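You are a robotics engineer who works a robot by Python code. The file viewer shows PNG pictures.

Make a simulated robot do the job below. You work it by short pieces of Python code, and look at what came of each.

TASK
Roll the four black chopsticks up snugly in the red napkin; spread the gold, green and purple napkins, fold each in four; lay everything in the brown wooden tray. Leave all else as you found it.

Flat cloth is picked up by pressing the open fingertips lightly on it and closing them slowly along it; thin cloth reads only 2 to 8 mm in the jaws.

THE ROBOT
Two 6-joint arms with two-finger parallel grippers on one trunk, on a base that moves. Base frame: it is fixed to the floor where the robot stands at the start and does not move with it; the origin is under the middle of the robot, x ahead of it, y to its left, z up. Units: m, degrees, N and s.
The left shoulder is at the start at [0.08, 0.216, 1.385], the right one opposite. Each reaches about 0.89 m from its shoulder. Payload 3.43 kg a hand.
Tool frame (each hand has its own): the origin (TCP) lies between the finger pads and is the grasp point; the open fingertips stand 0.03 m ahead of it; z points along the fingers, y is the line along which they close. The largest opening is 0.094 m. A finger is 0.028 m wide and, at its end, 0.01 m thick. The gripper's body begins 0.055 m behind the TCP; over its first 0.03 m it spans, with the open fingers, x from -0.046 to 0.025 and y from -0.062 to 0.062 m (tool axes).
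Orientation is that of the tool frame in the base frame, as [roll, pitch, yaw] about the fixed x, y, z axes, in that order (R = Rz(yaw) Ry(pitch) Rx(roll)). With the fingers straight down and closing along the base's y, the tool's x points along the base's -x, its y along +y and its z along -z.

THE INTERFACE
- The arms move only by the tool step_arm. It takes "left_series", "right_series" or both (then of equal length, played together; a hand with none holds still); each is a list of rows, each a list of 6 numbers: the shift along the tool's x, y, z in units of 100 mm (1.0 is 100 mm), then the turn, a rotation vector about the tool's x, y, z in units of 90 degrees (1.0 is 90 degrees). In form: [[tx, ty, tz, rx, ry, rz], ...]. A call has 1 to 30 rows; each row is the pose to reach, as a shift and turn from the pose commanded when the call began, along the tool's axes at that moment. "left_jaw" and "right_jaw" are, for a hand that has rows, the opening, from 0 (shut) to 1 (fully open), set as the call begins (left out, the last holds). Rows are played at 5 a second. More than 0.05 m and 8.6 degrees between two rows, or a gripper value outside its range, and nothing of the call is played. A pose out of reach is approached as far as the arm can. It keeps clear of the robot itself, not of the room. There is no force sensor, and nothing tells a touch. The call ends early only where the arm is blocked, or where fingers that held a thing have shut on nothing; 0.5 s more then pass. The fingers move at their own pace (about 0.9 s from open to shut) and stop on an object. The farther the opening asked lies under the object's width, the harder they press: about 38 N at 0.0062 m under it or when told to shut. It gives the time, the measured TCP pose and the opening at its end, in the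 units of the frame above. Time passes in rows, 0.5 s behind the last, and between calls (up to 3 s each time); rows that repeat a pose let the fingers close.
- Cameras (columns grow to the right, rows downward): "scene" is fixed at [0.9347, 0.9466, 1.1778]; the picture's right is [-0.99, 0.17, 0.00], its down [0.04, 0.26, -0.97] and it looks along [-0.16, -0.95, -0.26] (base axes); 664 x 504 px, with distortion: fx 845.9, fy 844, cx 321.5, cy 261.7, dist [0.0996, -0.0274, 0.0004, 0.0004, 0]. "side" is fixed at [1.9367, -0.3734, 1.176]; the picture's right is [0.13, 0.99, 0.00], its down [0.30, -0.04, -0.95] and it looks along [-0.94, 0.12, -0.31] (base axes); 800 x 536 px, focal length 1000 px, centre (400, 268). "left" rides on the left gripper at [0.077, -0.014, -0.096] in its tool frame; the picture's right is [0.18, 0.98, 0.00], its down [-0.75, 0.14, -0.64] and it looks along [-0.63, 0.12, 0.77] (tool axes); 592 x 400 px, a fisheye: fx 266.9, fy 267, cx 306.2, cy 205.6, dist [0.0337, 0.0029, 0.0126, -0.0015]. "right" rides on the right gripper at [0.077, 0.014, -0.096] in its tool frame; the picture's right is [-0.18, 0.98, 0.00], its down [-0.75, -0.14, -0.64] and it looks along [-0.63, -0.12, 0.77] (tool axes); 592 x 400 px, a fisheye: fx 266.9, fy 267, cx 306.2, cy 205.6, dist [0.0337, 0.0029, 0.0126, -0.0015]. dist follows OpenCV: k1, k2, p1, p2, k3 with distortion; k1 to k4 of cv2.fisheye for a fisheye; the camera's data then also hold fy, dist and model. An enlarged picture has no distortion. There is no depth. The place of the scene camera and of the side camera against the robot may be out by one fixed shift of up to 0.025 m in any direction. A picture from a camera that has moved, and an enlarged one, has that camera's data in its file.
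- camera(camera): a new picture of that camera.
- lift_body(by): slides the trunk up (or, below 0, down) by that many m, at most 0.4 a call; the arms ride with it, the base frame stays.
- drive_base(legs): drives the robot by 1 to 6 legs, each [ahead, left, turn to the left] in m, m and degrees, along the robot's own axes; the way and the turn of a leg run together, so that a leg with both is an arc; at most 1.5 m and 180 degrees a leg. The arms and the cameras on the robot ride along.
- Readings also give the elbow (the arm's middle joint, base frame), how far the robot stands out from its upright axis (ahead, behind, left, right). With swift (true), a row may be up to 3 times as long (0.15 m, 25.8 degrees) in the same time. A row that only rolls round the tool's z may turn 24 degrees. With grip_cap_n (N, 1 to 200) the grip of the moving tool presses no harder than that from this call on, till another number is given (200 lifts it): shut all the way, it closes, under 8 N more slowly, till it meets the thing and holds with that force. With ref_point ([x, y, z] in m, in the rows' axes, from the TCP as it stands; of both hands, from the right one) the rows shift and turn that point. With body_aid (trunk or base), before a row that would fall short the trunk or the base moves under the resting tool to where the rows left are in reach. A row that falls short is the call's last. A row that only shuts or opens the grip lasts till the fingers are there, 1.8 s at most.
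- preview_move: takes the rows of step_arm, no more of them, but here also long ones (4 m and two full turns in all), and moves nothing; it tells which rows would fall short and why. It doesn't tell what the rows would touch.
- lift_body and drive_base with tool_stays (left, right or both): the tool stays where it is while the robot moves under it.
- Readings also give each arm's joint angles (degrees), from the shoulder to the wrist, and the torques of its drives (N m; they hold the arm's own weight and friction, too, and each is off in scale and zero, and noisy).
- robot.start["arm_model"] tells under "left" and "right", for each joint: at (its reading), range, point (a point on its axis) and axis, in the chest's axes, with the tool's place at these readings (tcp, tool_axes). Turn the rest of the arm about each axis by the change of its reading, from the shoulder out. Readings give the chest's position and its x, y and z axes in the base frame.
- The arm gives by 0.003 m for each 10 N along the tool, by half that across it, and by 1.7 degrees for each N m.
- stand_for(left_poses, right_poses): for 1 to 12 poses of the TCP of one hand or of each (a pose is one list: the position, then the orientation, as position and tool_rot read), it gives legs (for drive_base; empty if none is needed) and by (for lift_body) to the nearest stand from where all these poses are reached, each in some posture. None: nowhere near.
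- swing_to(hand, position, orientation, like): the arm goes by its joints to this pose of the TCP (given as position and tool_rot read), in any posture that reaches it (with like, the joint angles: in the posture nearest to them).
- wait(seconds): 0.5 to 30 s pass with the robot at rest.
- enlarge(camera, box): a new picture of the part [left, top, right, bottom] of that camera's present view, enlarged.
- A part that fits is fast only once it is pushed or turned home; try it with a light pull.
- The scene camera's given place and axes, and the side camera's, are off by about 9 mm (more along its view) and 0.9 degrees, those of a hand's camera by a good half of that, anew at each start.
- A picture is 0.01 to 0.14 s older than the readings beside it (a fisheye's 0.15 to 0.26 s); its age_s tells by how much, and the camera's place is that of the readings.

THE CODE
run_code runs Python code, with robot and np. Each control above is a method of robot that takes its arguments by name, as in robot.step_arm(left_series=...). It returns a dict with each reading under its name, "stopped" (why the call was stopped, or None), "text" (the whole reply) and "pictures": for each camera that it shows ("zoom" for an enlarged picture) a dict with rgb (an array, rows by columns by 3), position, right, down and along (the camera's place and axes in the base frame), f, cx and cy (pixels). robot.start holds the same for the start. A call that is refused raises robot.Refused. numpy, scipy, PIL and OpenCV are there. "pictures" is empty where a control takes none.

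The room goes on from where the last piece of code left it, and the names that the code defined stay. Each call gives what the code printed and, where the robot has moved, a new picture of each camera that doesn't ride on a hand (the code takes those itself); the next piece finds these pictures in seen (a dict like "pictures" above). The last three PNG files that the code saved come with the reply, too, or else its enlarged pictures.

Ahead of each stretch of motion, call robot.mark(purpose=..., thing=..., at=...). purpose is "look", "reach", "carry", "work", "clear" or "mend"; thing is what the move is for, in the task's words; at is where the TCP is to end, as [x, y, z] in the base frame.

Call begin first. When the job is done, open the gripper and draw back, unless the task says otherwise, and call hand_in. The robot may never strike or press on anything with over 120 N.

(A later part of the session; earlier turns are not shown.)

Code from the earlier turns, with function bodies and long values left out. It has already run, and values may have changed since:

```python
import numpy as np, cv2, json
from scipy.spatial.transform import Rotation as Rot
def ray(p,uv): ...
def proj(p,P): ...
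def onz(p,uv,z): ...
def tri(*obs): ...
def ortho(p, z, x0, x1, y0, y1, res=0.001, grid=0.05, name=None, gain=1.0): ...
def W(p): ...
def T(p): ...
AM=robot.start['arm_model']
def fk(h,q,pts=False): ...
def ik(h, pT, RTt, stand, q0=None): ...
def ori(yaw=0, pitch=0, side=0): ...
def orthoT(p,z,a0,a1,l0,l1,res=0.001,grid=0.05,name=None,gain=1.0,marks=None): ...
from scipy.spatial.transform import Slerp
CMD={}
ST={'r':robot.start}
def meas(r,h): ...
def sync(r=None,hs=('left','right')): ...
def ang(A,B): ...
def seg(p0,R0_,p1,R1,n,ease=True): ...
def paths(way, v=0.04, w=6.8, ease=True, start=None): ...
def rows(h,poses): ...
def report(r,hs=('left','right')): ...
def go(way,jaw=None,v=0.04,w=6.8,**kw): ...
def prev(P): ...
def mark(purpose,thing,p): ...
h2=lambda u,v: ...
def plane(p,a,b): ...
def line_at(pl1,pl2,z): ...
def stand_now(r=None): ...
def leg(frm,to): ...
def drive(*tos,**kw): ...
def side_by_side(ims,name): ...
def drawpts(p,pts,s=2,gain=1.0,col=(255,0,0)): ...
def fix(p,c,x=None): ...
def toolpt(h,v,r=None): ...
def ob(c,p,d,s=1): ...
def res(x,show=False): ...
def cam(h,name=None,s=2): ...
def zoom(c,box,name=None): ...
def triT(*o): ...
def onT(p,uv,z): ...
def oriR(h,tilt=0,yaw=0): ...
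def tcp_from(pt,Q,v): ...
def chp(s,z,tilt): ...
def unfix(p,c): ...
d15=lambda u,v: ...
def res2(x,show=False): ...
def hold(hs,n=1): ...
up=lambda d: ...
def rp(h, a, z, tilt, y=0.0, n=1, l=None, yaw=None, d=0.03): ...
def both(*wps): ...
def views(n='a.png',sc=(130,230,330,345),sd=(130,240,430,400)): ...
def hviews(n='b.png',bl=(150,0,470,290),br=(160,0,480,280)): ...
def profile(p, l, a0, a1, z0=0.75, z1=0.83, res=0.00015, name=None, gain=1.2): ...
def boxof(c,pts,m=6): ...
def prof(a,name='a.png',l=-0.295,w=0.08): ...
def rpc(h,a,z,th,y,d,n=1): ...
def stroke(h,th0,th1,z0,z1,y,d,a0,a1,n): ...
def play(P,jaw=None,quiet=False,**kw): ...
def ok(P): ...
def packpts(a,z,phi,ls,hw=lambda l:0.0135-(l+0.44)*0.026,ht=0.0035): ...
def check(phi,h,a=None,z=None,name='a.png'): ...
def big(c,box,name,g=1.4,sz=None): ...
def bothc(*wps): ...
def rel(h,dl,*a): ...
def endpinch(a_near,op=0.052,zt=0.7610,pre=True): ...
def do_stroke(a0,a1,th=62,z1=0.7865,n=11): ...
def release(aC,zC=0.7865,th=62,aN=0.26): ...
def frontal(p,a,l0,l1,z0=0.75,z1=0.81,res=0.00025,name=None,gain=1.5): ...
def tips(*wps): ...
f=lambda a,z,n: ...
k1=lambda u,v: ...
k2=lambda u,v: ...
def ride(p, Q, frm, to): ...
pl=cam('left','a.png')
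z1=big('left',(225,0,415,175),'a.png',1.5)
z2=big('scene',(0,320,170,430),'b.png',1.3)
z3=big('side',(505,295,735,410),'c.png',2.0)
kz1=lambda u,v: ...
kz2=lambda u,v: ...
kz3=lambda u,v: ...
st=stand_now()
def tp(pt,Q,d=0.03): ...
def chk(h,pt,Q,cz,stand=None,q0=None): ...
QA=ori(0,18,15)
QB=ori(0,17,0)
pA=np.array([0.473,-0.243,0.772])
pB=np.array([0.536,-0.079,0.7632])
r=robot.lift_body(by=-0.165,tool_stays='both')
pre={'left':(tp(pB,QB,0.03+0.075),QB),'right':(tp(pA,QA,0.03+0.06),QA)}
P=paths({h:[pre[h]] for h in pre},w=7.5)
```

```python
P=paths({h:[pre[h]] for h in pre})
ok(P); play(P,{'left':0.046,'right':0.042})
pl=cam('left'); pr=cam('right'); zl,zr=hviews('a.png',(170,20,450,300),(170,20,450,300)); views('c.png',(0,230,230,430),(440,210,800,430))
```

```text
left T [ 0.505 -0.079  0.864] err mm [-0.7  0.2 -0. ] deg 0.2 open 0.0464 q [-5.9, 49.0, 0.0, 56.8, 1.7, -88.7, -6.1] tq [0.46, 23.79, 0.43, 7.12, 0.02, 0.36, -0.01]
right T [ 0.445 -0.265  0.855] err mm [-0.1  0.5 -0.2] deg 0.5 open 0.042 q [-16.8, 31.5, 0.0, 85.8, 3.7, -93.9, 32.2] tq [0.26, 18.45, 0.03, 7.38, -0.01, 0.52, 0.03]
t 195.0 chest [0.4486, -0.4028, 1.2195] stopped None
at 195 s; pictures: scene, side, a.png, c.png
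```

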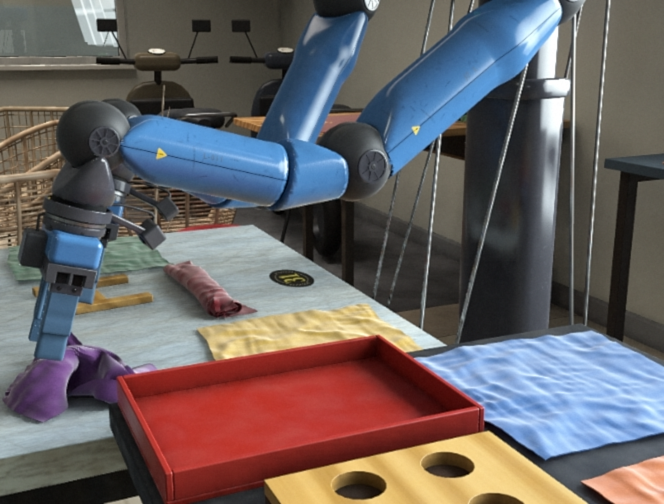

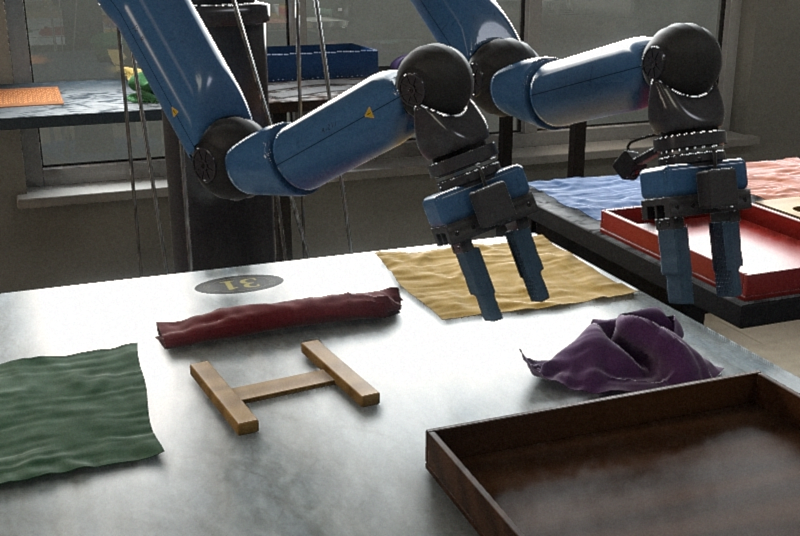

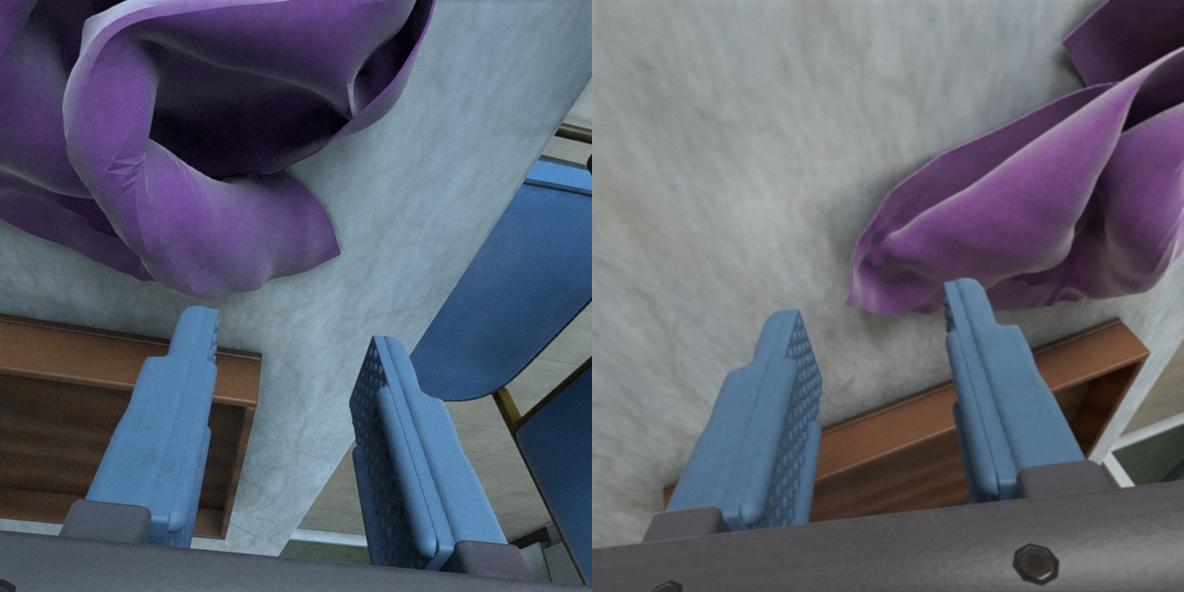

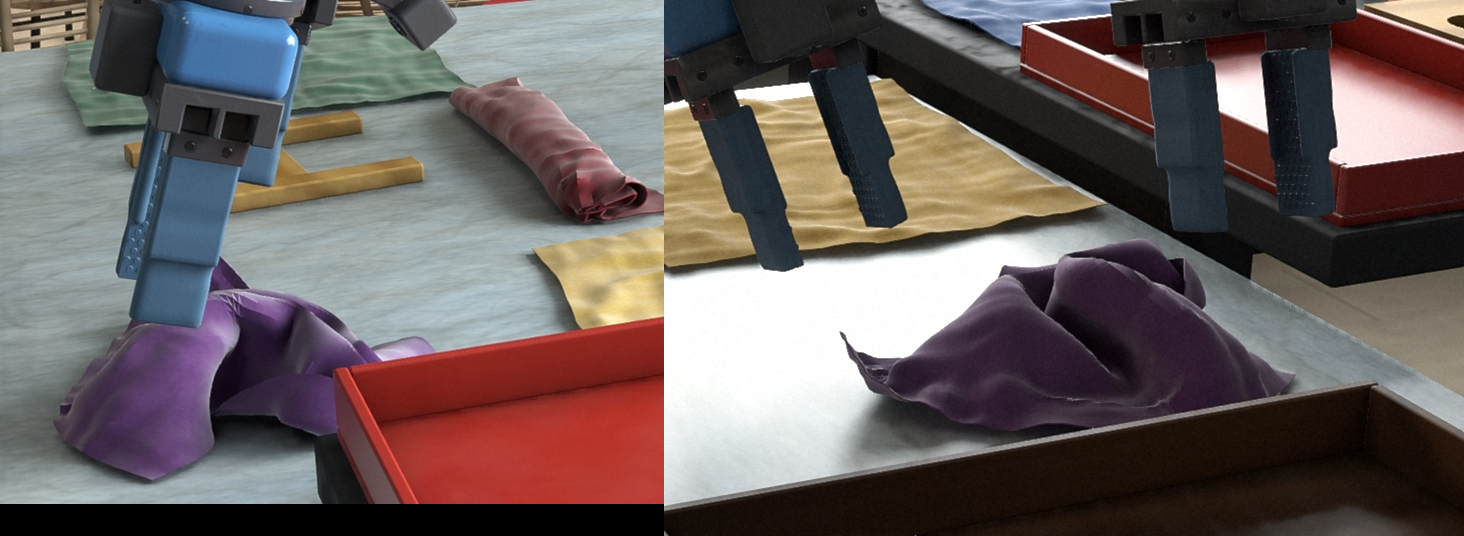

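```python
print('B',onT(zl,[(340,254)],0.7615),'A',onT(zr,[(847-592,305)],0.793))
P=paths({'left':[(tp(pB,QB,0.045),QB,3),(tp(pB,QB),QB,3)],'right':[(tp(pA,QA,0.042),QA,3),(tp(pA,QA),QA,3)]})
ok(P); play(P)
zl,zr=hviews('a.png',(170,20,450,300),(170,20,450,300)); views('c.png',(0,290,170,430),(490,280,760,420))
```

```text
B [[ 0.524 -0.056  0.761]] A [[ 0.469 -0.262  0.793]]
left T [ 0.526 -0.079  0.794] err mm [-1.3  0.5  2. ] deg 0.2 open 0.0464 q [-6.1, 55.7, 0.0, 30.9, 1.8, -69.5, -6.6] tq [0.67, 22.92, 0.34, 6.13, 0.04, 0.25, -0.03]
right T [ 0.464 -0.251  0.8  ] err mm [-0.1 -0.2  0.3] deg 0.5 open 0.042 q [-17.2, 33.0, 0.0, 73.0, 3.6, -82.6, 31.8] tq [0.18, 19.15, 0.05, 7.94, -0.02, 0.48, 0.06]
t 196.7 chest [0.4481, -0.4032, 1.2196] stopped None
at 197 s; pictures: scene, side, a.png, c.png
```

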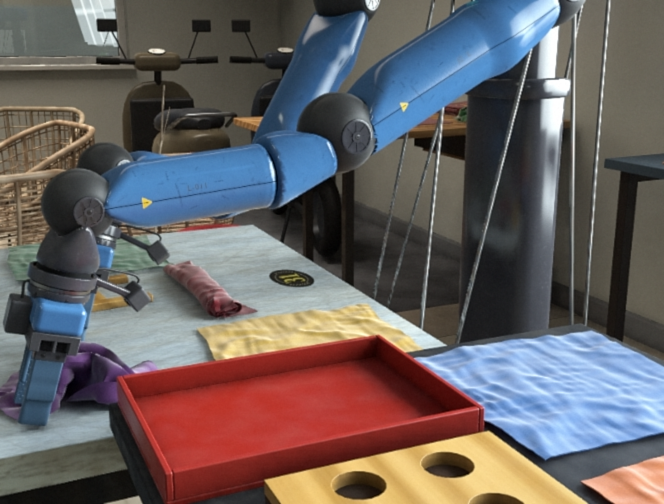

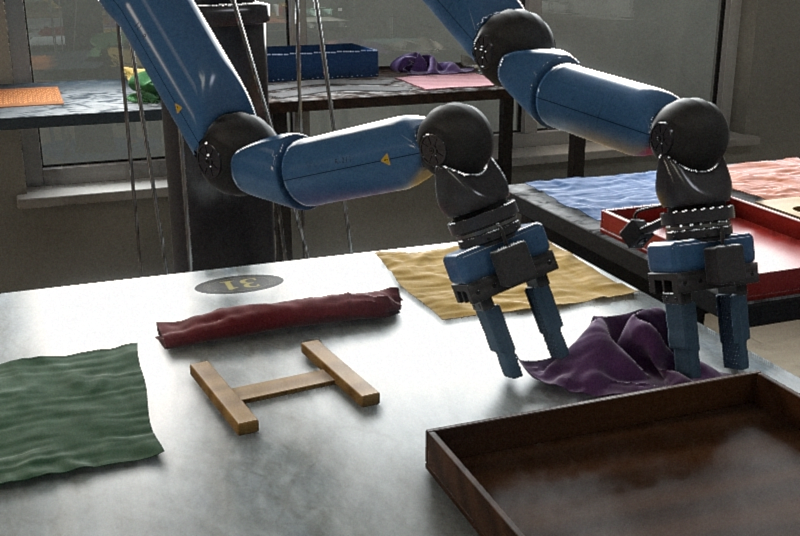

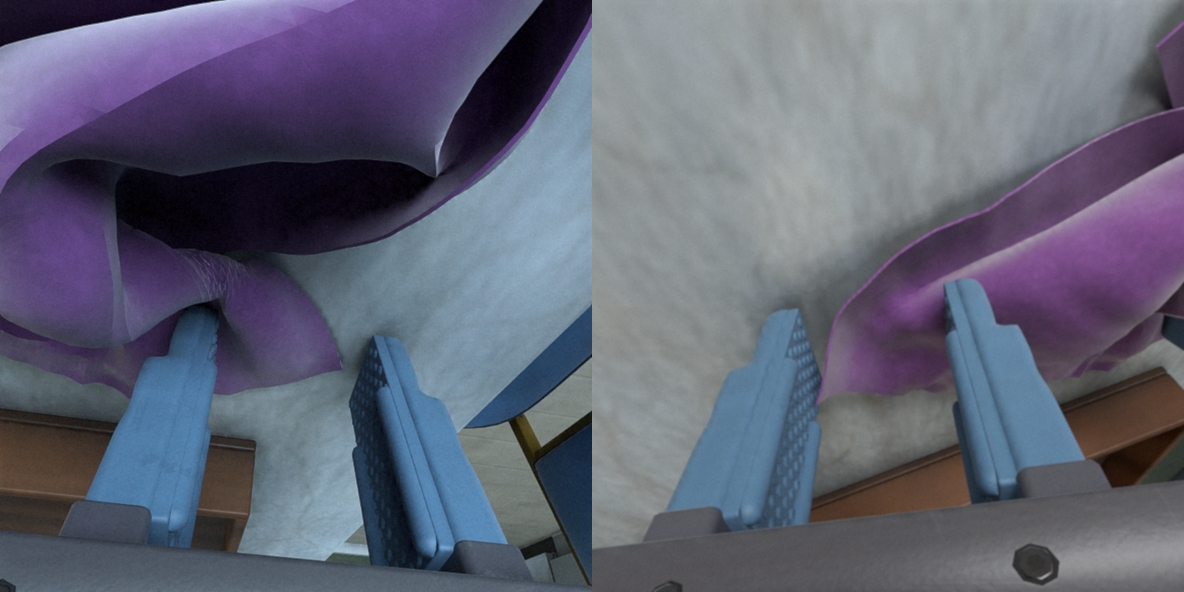

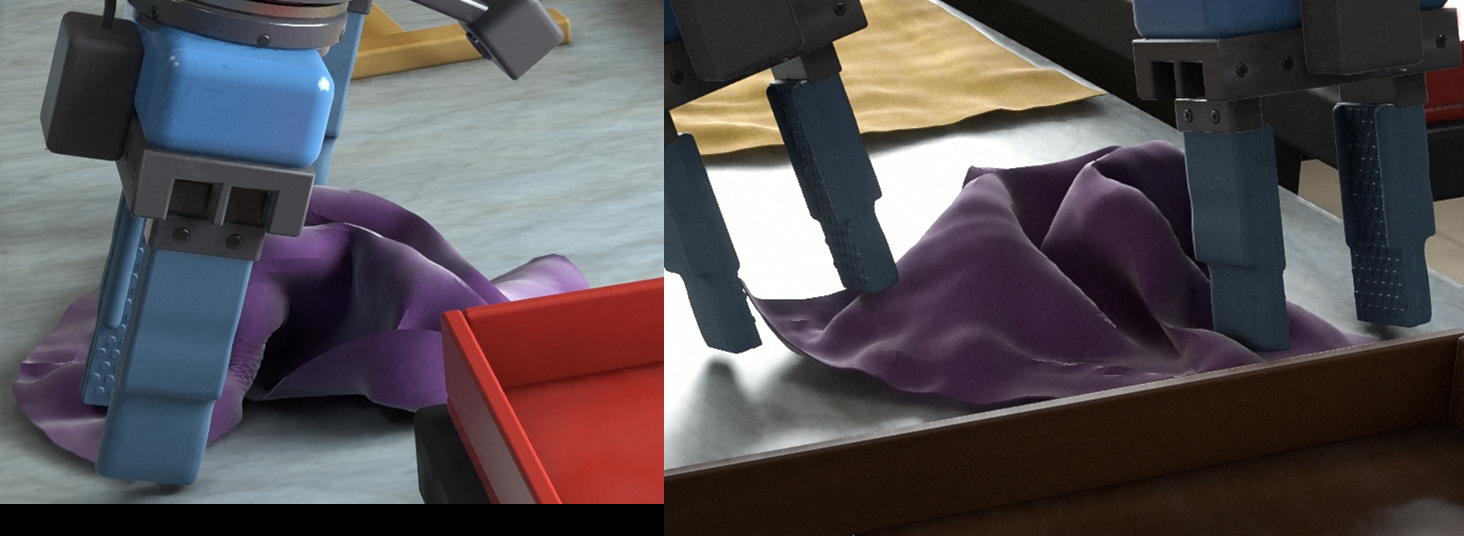

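```python
mark('work','purple napkin',tp(pB,QB))
pA2=pA+np.array([0,0.006,-0.003]); pB2=pB+np.array([0,-0.004,-0.0005])
P=paths({'left':[(tp(pB,QB),QB,1),(tp(pB2,QB),QB,10),(tp(pB2,QB),QB,5)],'right':[(tp(pA,QA),QA,1),(tp(pA2,QA),QA,10),(tp(pA2,QA),QA,5)]})
play(P,{'left':0,'right':0},grip_cap_n=7.5)
zl,zr=hviews('a.png',(200,60,420,280),(200,60,420,280)); views('c.png',(0,290,170,430),(490,280,760,420))
```

```text
left T [ 0.527 -0.082  0.794] err mm [-0.3  1.1  2.5] deg 0.3 open 0.0024 q [-6.4, 56.2, 0.0, 29.8, 1.6, -69.1, -6.3] tq [0.07, 22.45, 0.41, 5.47, 0.16, 0.09, 0.01]
right T [ 0.464 -0.243  0.797] err mm [0.4 0.9 0.2] deg 0.4 open 0.002 q [-17.7, 33.6, 0.0, 71.3, 3.7, -81.6, 32.3] tq [-0.4, 19.89, 0.0, 7.21, -0.03, 0.5, 0.1]
t 203.8 chest [0.448, -0.4031, 1.2196] stopped None
at 204 s; pictures: scene, side, a.png, c.png
```

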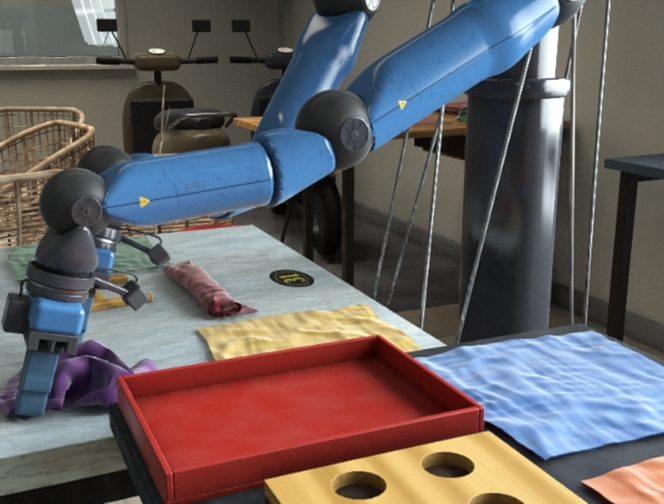

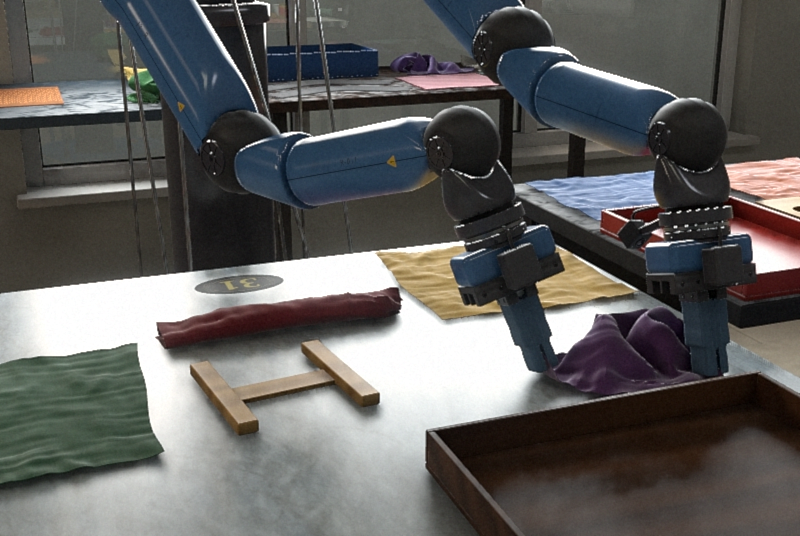

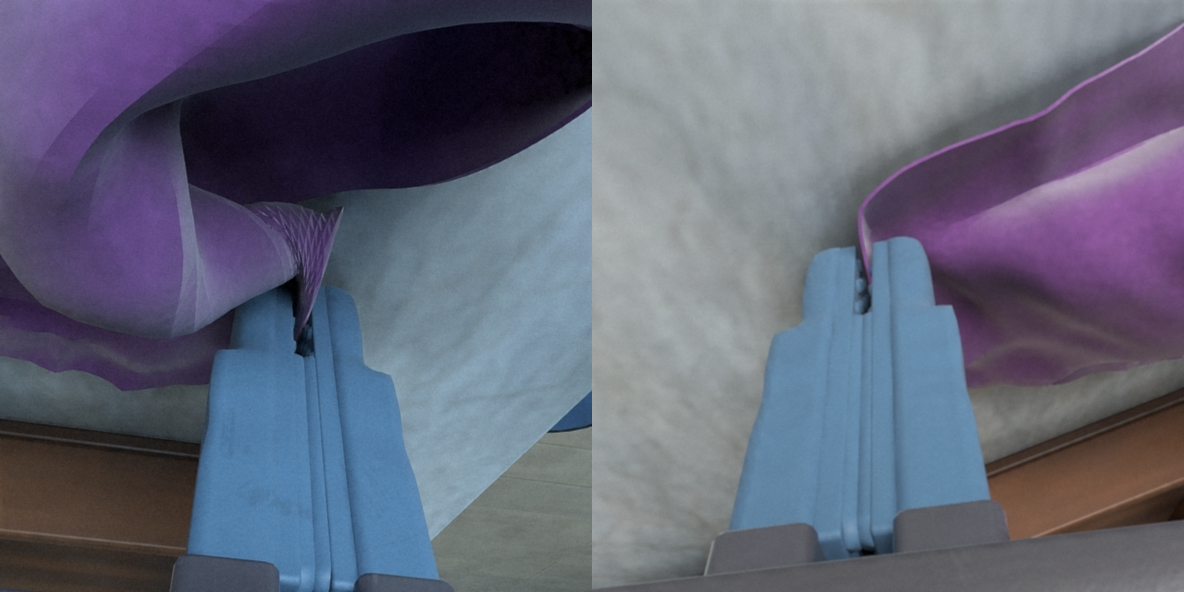

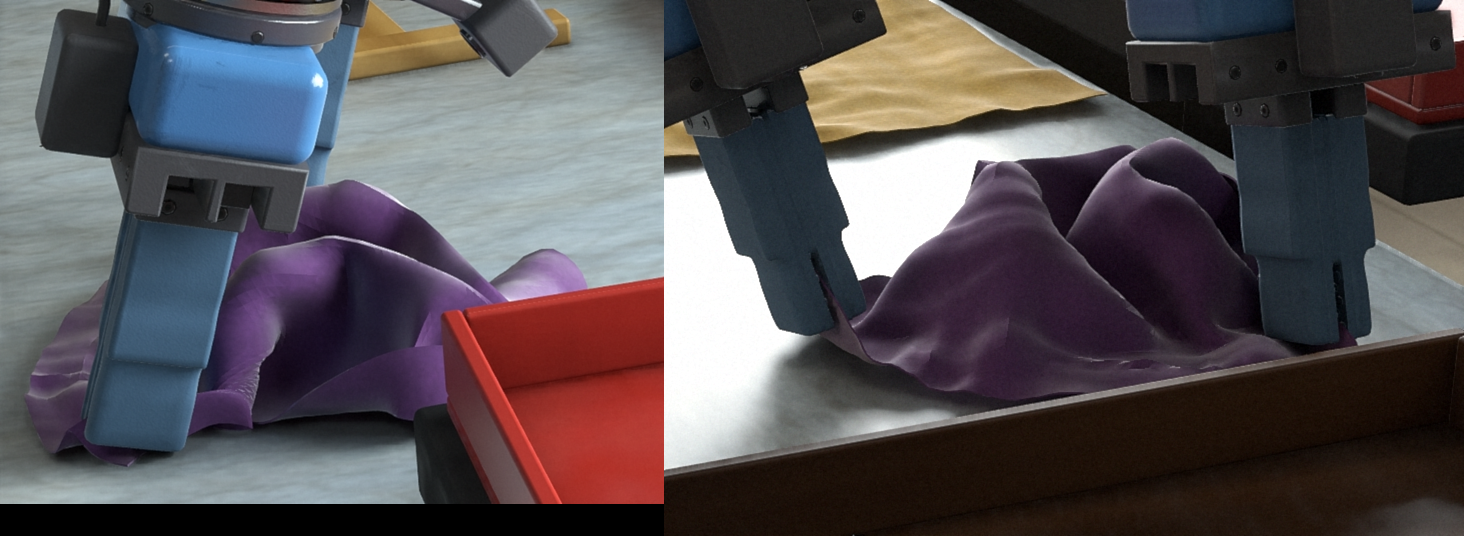

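```python
def tipof(h): p,Q=CMD[h]; return p+Q[:,2]*0.03
def spline(way,v=0.03,w=6.5,nmin=1,d=0.03):
    # smooth path of the fingertip points through waypoints {hand:[(pt,Q),...]}, eased at both ends
    from scipy.interpolate import PchipInterpolator
    hs=list(way); K=len(way[hs[0]])
    pts={h:[CMD[h][0]+CMD[h][1][:,2]*d]+[np.asarray(w_[0],float) for w_ in way[h]] for h in hs}; Qs={h:[CMD[h][1]]+[w_[1] for w_ in way[h]] for h in hs}
    cost=[max(max(np.linalg.norm(pts[h][k+1]-pts[h][k])/v,ang(Qs[h][k],Qs[h][k+1])/w,0.2) for h in hs) for k in range(K)]
    s=np.r_[0,np.cumsum(cost)]; n=max(nmin,int(np.ceil(s[-1]*1.25)))
    t=np.arange(1,n+1)/n; t=0.5*t+0.5*(3*t*t-2*t**3); u=np.clip(t*s[-1],0,s[-1]); out={}
    for h in hs:
        X=PchipInterpolator(s,np.array(pts[h]))(u); Rr=Slerp(s,Rot.from_matrix(Qs[h]))(u).as_matrix()
        out[h]=[(x-Q[:,2]*d,Q) for x,Q in zip(X,Rr)]
    return out
mark('work','purple napkin',(0.53,-0.055,1.08))
way={'left':[((0.53,-0.078,0.83),ori(-10,24)),((0.54,-0.055,1.06),oriR('left',45))],'right':[((0.485,-0.245,0.835),ori(10,24,10)),((0.54,-0.26,1.06),oriR('right',45))]}
P=spline(way); print(len(P['left'])); ok(P); play(P,{'left':0,'right':0},grip_cap_n=18)
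views('c.png',(0,90,300,430),(400,20,800,430))
```

```text
20
left T [ 0.519 -0.057  1.082] err mm [-0.1 -2.1  1. ] deg 0.5 open 0.0024 q [-2.6, 50.7, 0.0, 86.6, 7.2, -92.7, -96.6] tq [6.01, 23.77, 0.39, 5.79, -1.36, 0.96, -0.09]
right T [ 0.518 -0.256  1.082] err mm [-1.1  3.6  1. ] deg 0.7 open 0.0016 q [-22.5, 50.2, 0.0, 87.5, -23.4, -97.1, -67.5] tq [4.43, 21.67, 0.08, 6.38, -2.03, 0.36, 0.0]
t 208.1 chest [0.4486, -0.403, 1.2196] stopped None
at 208 s; pictures: scene, side, c.png
```

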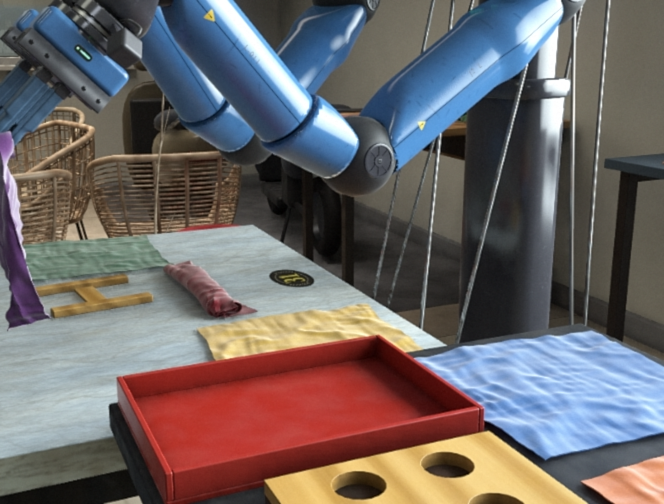

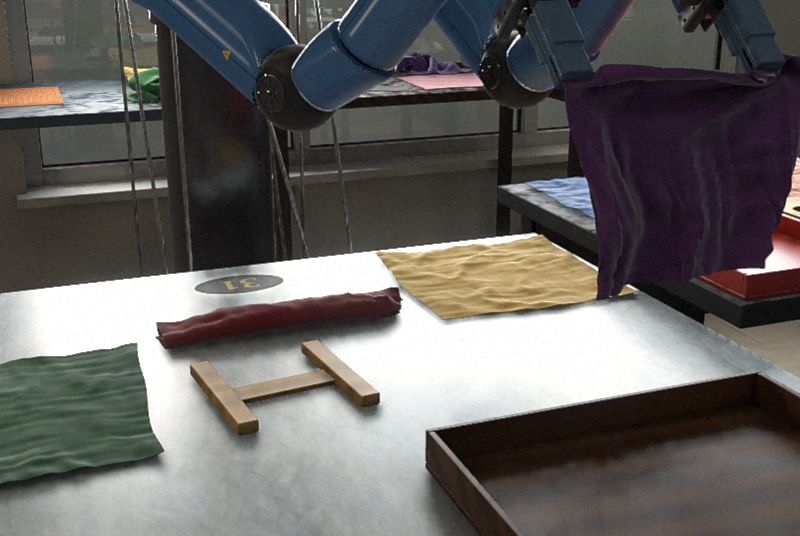

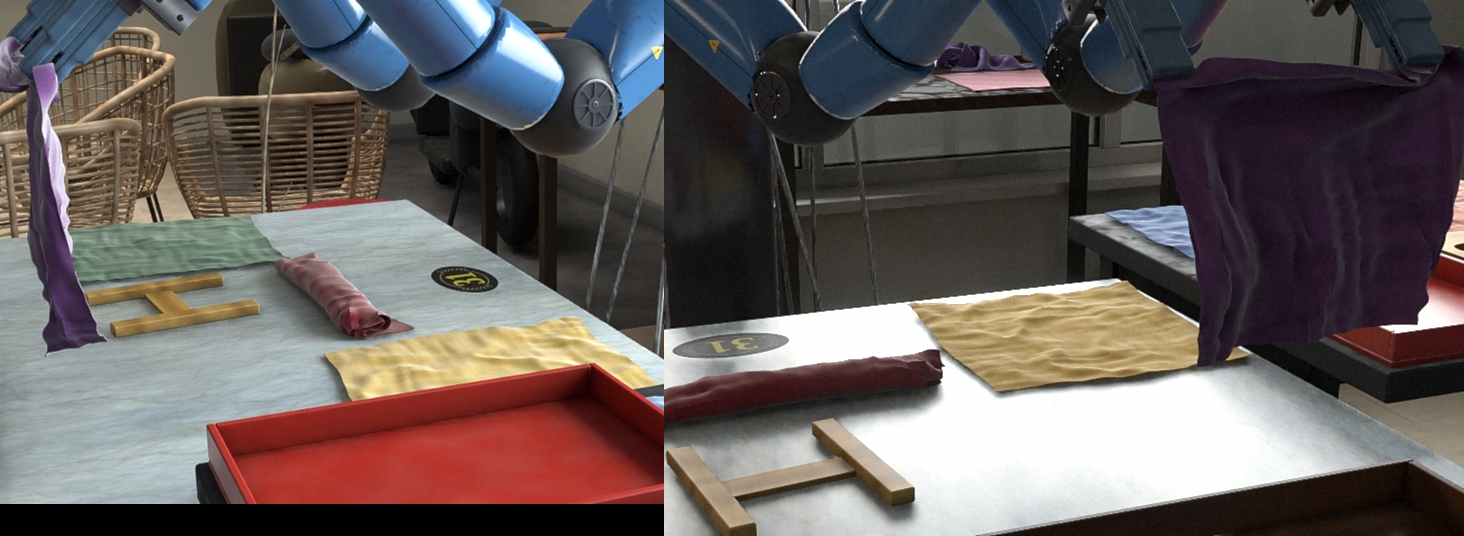

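```python
mark('work','purple napkin',(0.33,-0.085,0.795))
wp=[(0.60,1.06,54),(0.635,1.045,58),(0.60,1.012,55),(0.55,0.972,52),(0.45,0.87,44),(0.378,0.795,38),(0.348,0.772,35)]
way={'left':[((a,-0.086,z),oriR('left',t)) for a,z,t in wp],'right':[((a,-0.279,z),oriR('right',t)) for a,z,t in wp]}
way['left'][0]=((0.60,-0.08,1.06),oriR('left',54)); way['right'][0]=((0.60,-0.274,1.06),oriR('right',54))
P=spline(way,v=0.024); print(len(P['left'])); ok(P); play(P)
views('c.png',(0,220,300,440),(400,200,800,430)); zl,zr=hviews('a.png',(130,0,490,300),(130,0,490,300))
```

```text
27
left T [ 0.329 -0.085  0.797] err mm [-1.5  0.9  0.4] deg 0.4 open 0.0024 q [-2.8, 6.8, 0.0, 108.3, 5.7, -80.7, -98.5] tq [0.63, 12.71, 0.39, 6.66, -0.35, 0.69, 0.0]
right T [ 0.33  -0.278  0.796] err mm [-0.8  1.5 -0.8] deg 0.6 open 0.0016 q [-33.1, 10.2, 0.0, 103.4, -24.1, -87.0, -49.4] tq [1.28, 12.2, -0.04, 6.97, -0.76, 0.28, 0.01]
t 214.6 chest [0.4483, -0.403, 1.2196] stopped None
at 215 s; pictures: scene, side, c.png, a.png
```

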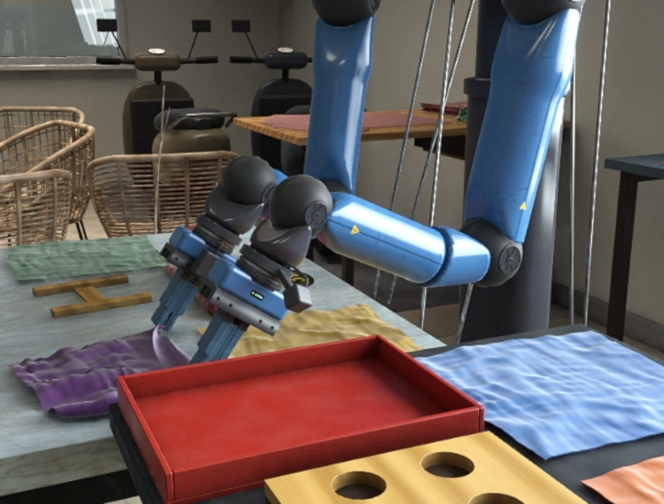

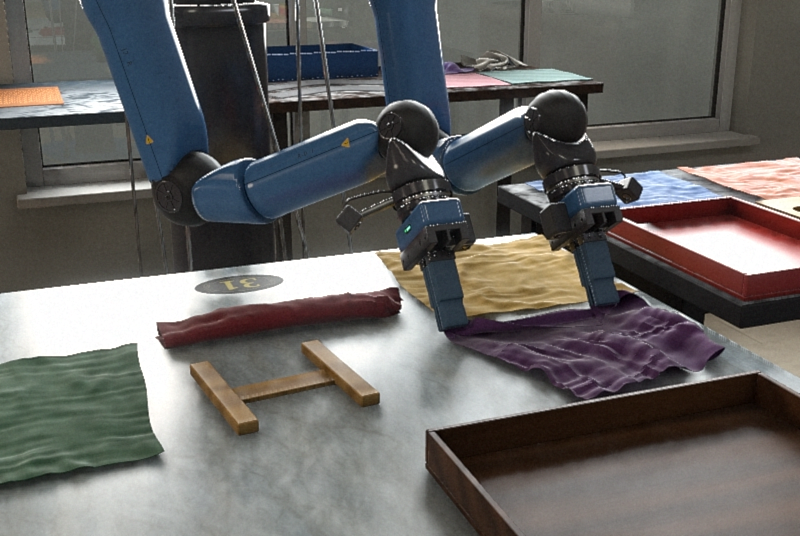

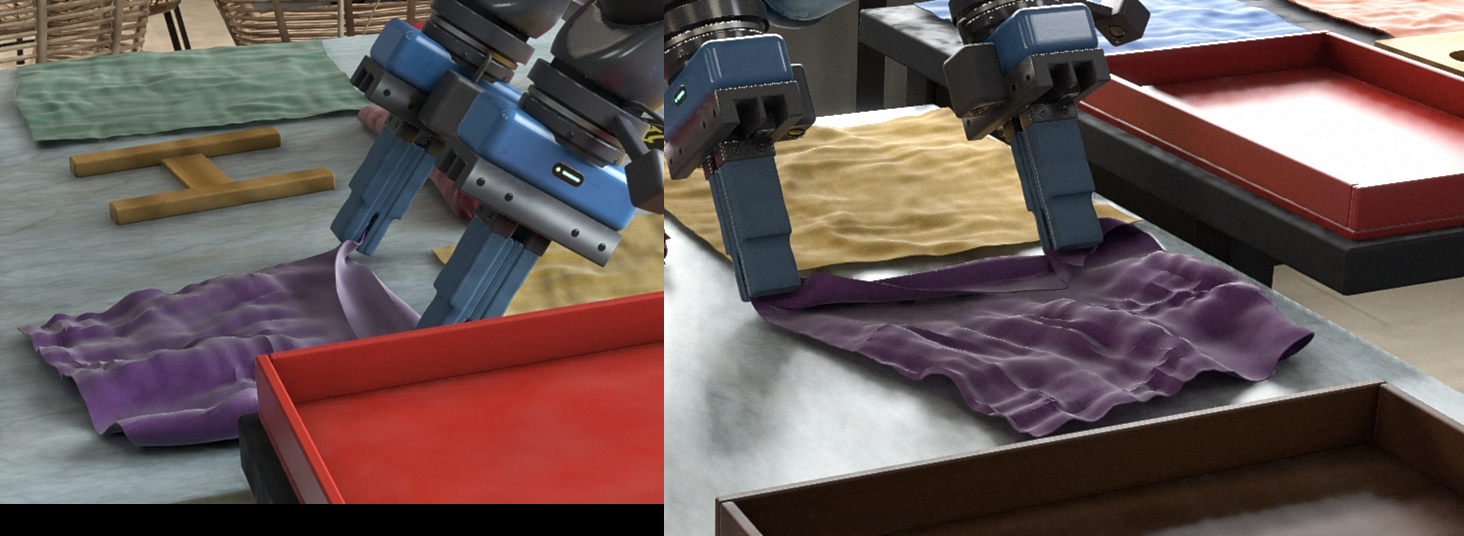

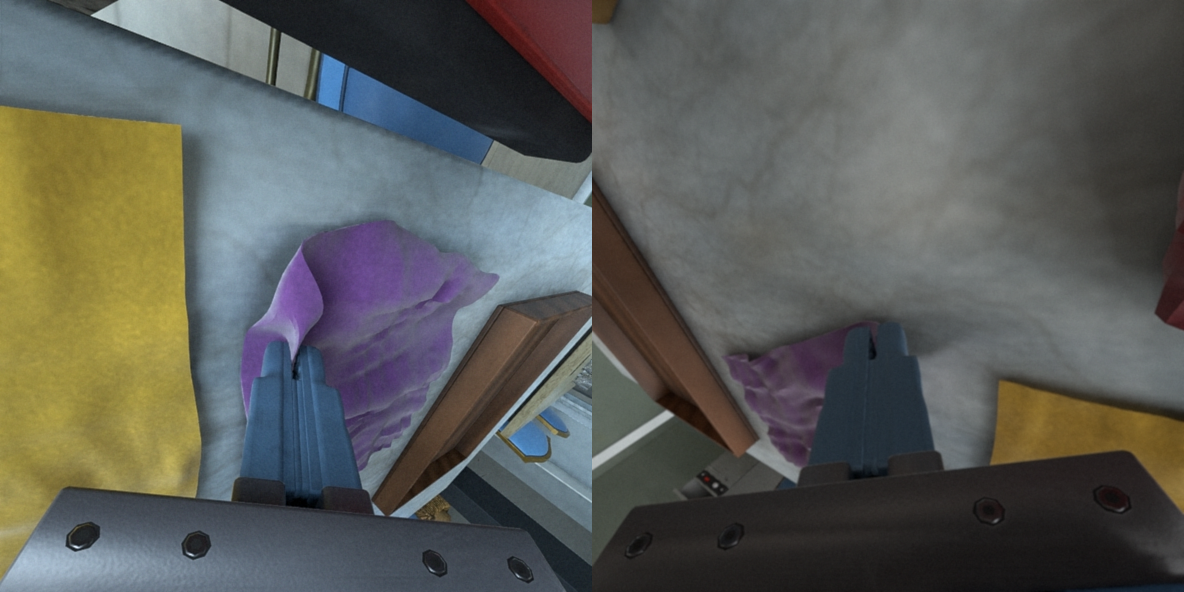

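```python
z3=big('side',(425,275,745,415),'a.png',2.2); z2=big('scene',(0,300,230,440),'b.png',1.3)
I=orthoT(z3,0.763,0.27,0.62,-0.34,0.02,res=0.0005,grid=0.05,name='c.png',gain=2)
```

```text
at 215 s; pictures: a.png, b.png, c.png
```

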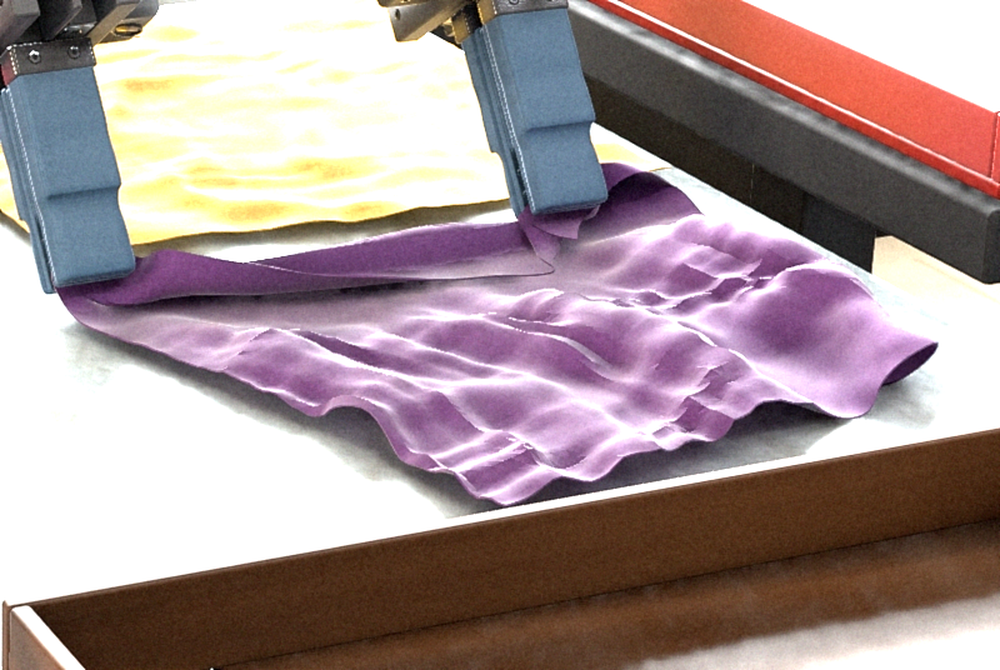

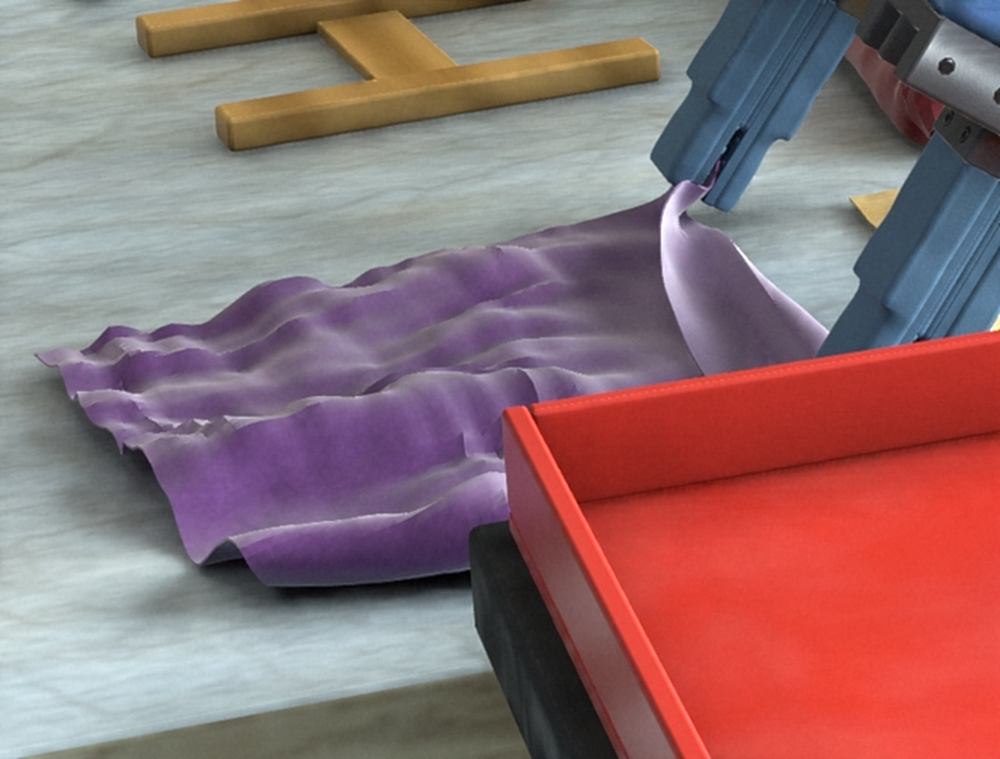

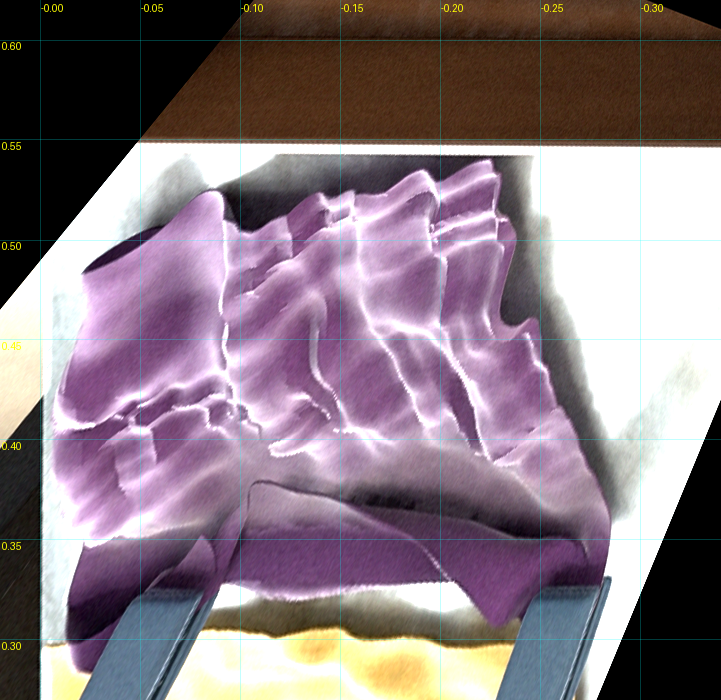

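```python
mark('clear','purple napkin',(0.33,-0.08,0.87))
QL=oriR('left',35)
P={'left':[CMD['left']]*3}; P['left']+=spline({'left':[((0.338,-0.084,0.79),QL),((0.335,-0.085,0.85),oriR('left',12))]})['left']
ok(P); play(P,{'left':0.03})
z3=big('side',(425,275,745,415),'a.png',2.2); zl=big('left',(150,0,470,290),'b.png',1.4)
I=orthoT(zl,0.765,0.27,0.62,-0.20,0.02,res=0.0004,grid=0.02,name='c.png',gain=1.4)
```

```text
Traceback (most recent call last):
  File "code91", line 4, in <module>
    ok(P); play(P,{'left':0.03})
    ~~^^^
  File "code37", line 20, in ok
    if 'every row is in reach' not in t: raise RuntimeError(t)
                                         ^^^^^^^^^^^^^^^^^^^^^
RuntimeError: left hand would fall short: row 9 (row 9: joint 5 at its end (1 is at the shoulder); short by 0.005 m and 2.0 degrees; the last pose is in reach with the trunk moved by 0.05 m; with body_aid the robot looks for a place from which the rows are in reach)
at 215 s; pictures: scene, side
```

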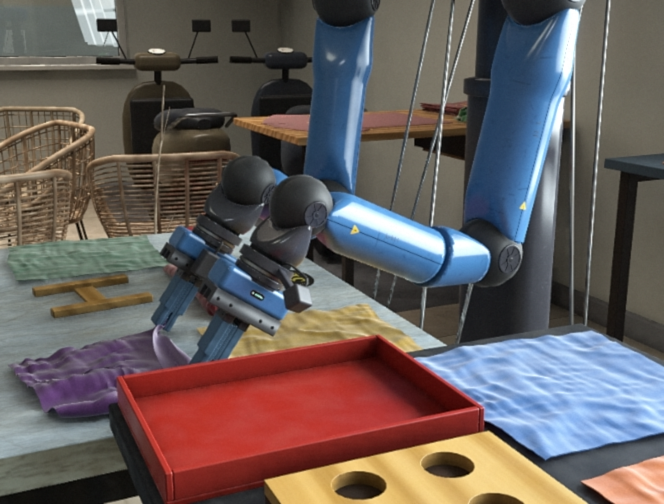

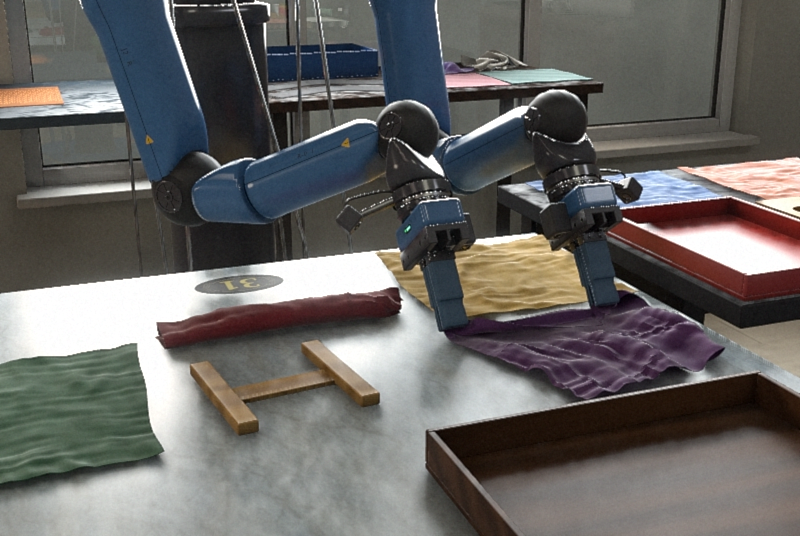

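```python
p0=CMD['left'][0]
P={'left':[(p0+np.array([0,0,z]),QL) for z in (0.002,0.004,0.005)]}; sv=CMD['left']; CMD['left']=P['left'][-1]
P['left']+=spline({'left':[((0.338,-0.084,0.795),QL),((0.335,-0.085,0.84),oriR('left',22))]})['left']; CMD['left']=sv
ok(P); play(P,{'left':0.03})
z3=big('side',(425,275,745,415),'a.png',2.2); zl=big('left',(150,0,470,290),'b.png',1.4)
I=orthoT(zl,0.765,0.27,0.62,-0.20,0.02,res=0.0004,grid=0.02,name='c.png',gain=1.4)
```

```text
left T [ 0.323 -0.085  0.868] err mm [-1.  -0.   0.4] deg 0.4 open 0.0304 q [-3.8, 17.7, 0.0, 111.5, 3.3, -107.2, -97.0] tq [0.6, 15.27, 0.35, 6.3, 0.0, 0.48, 0.01]
t 216.4 chest [0.4486, -0.403, 1.2195] stopped None
at 216 s; pictures: scene, side, a.png, b.png, c.png
```

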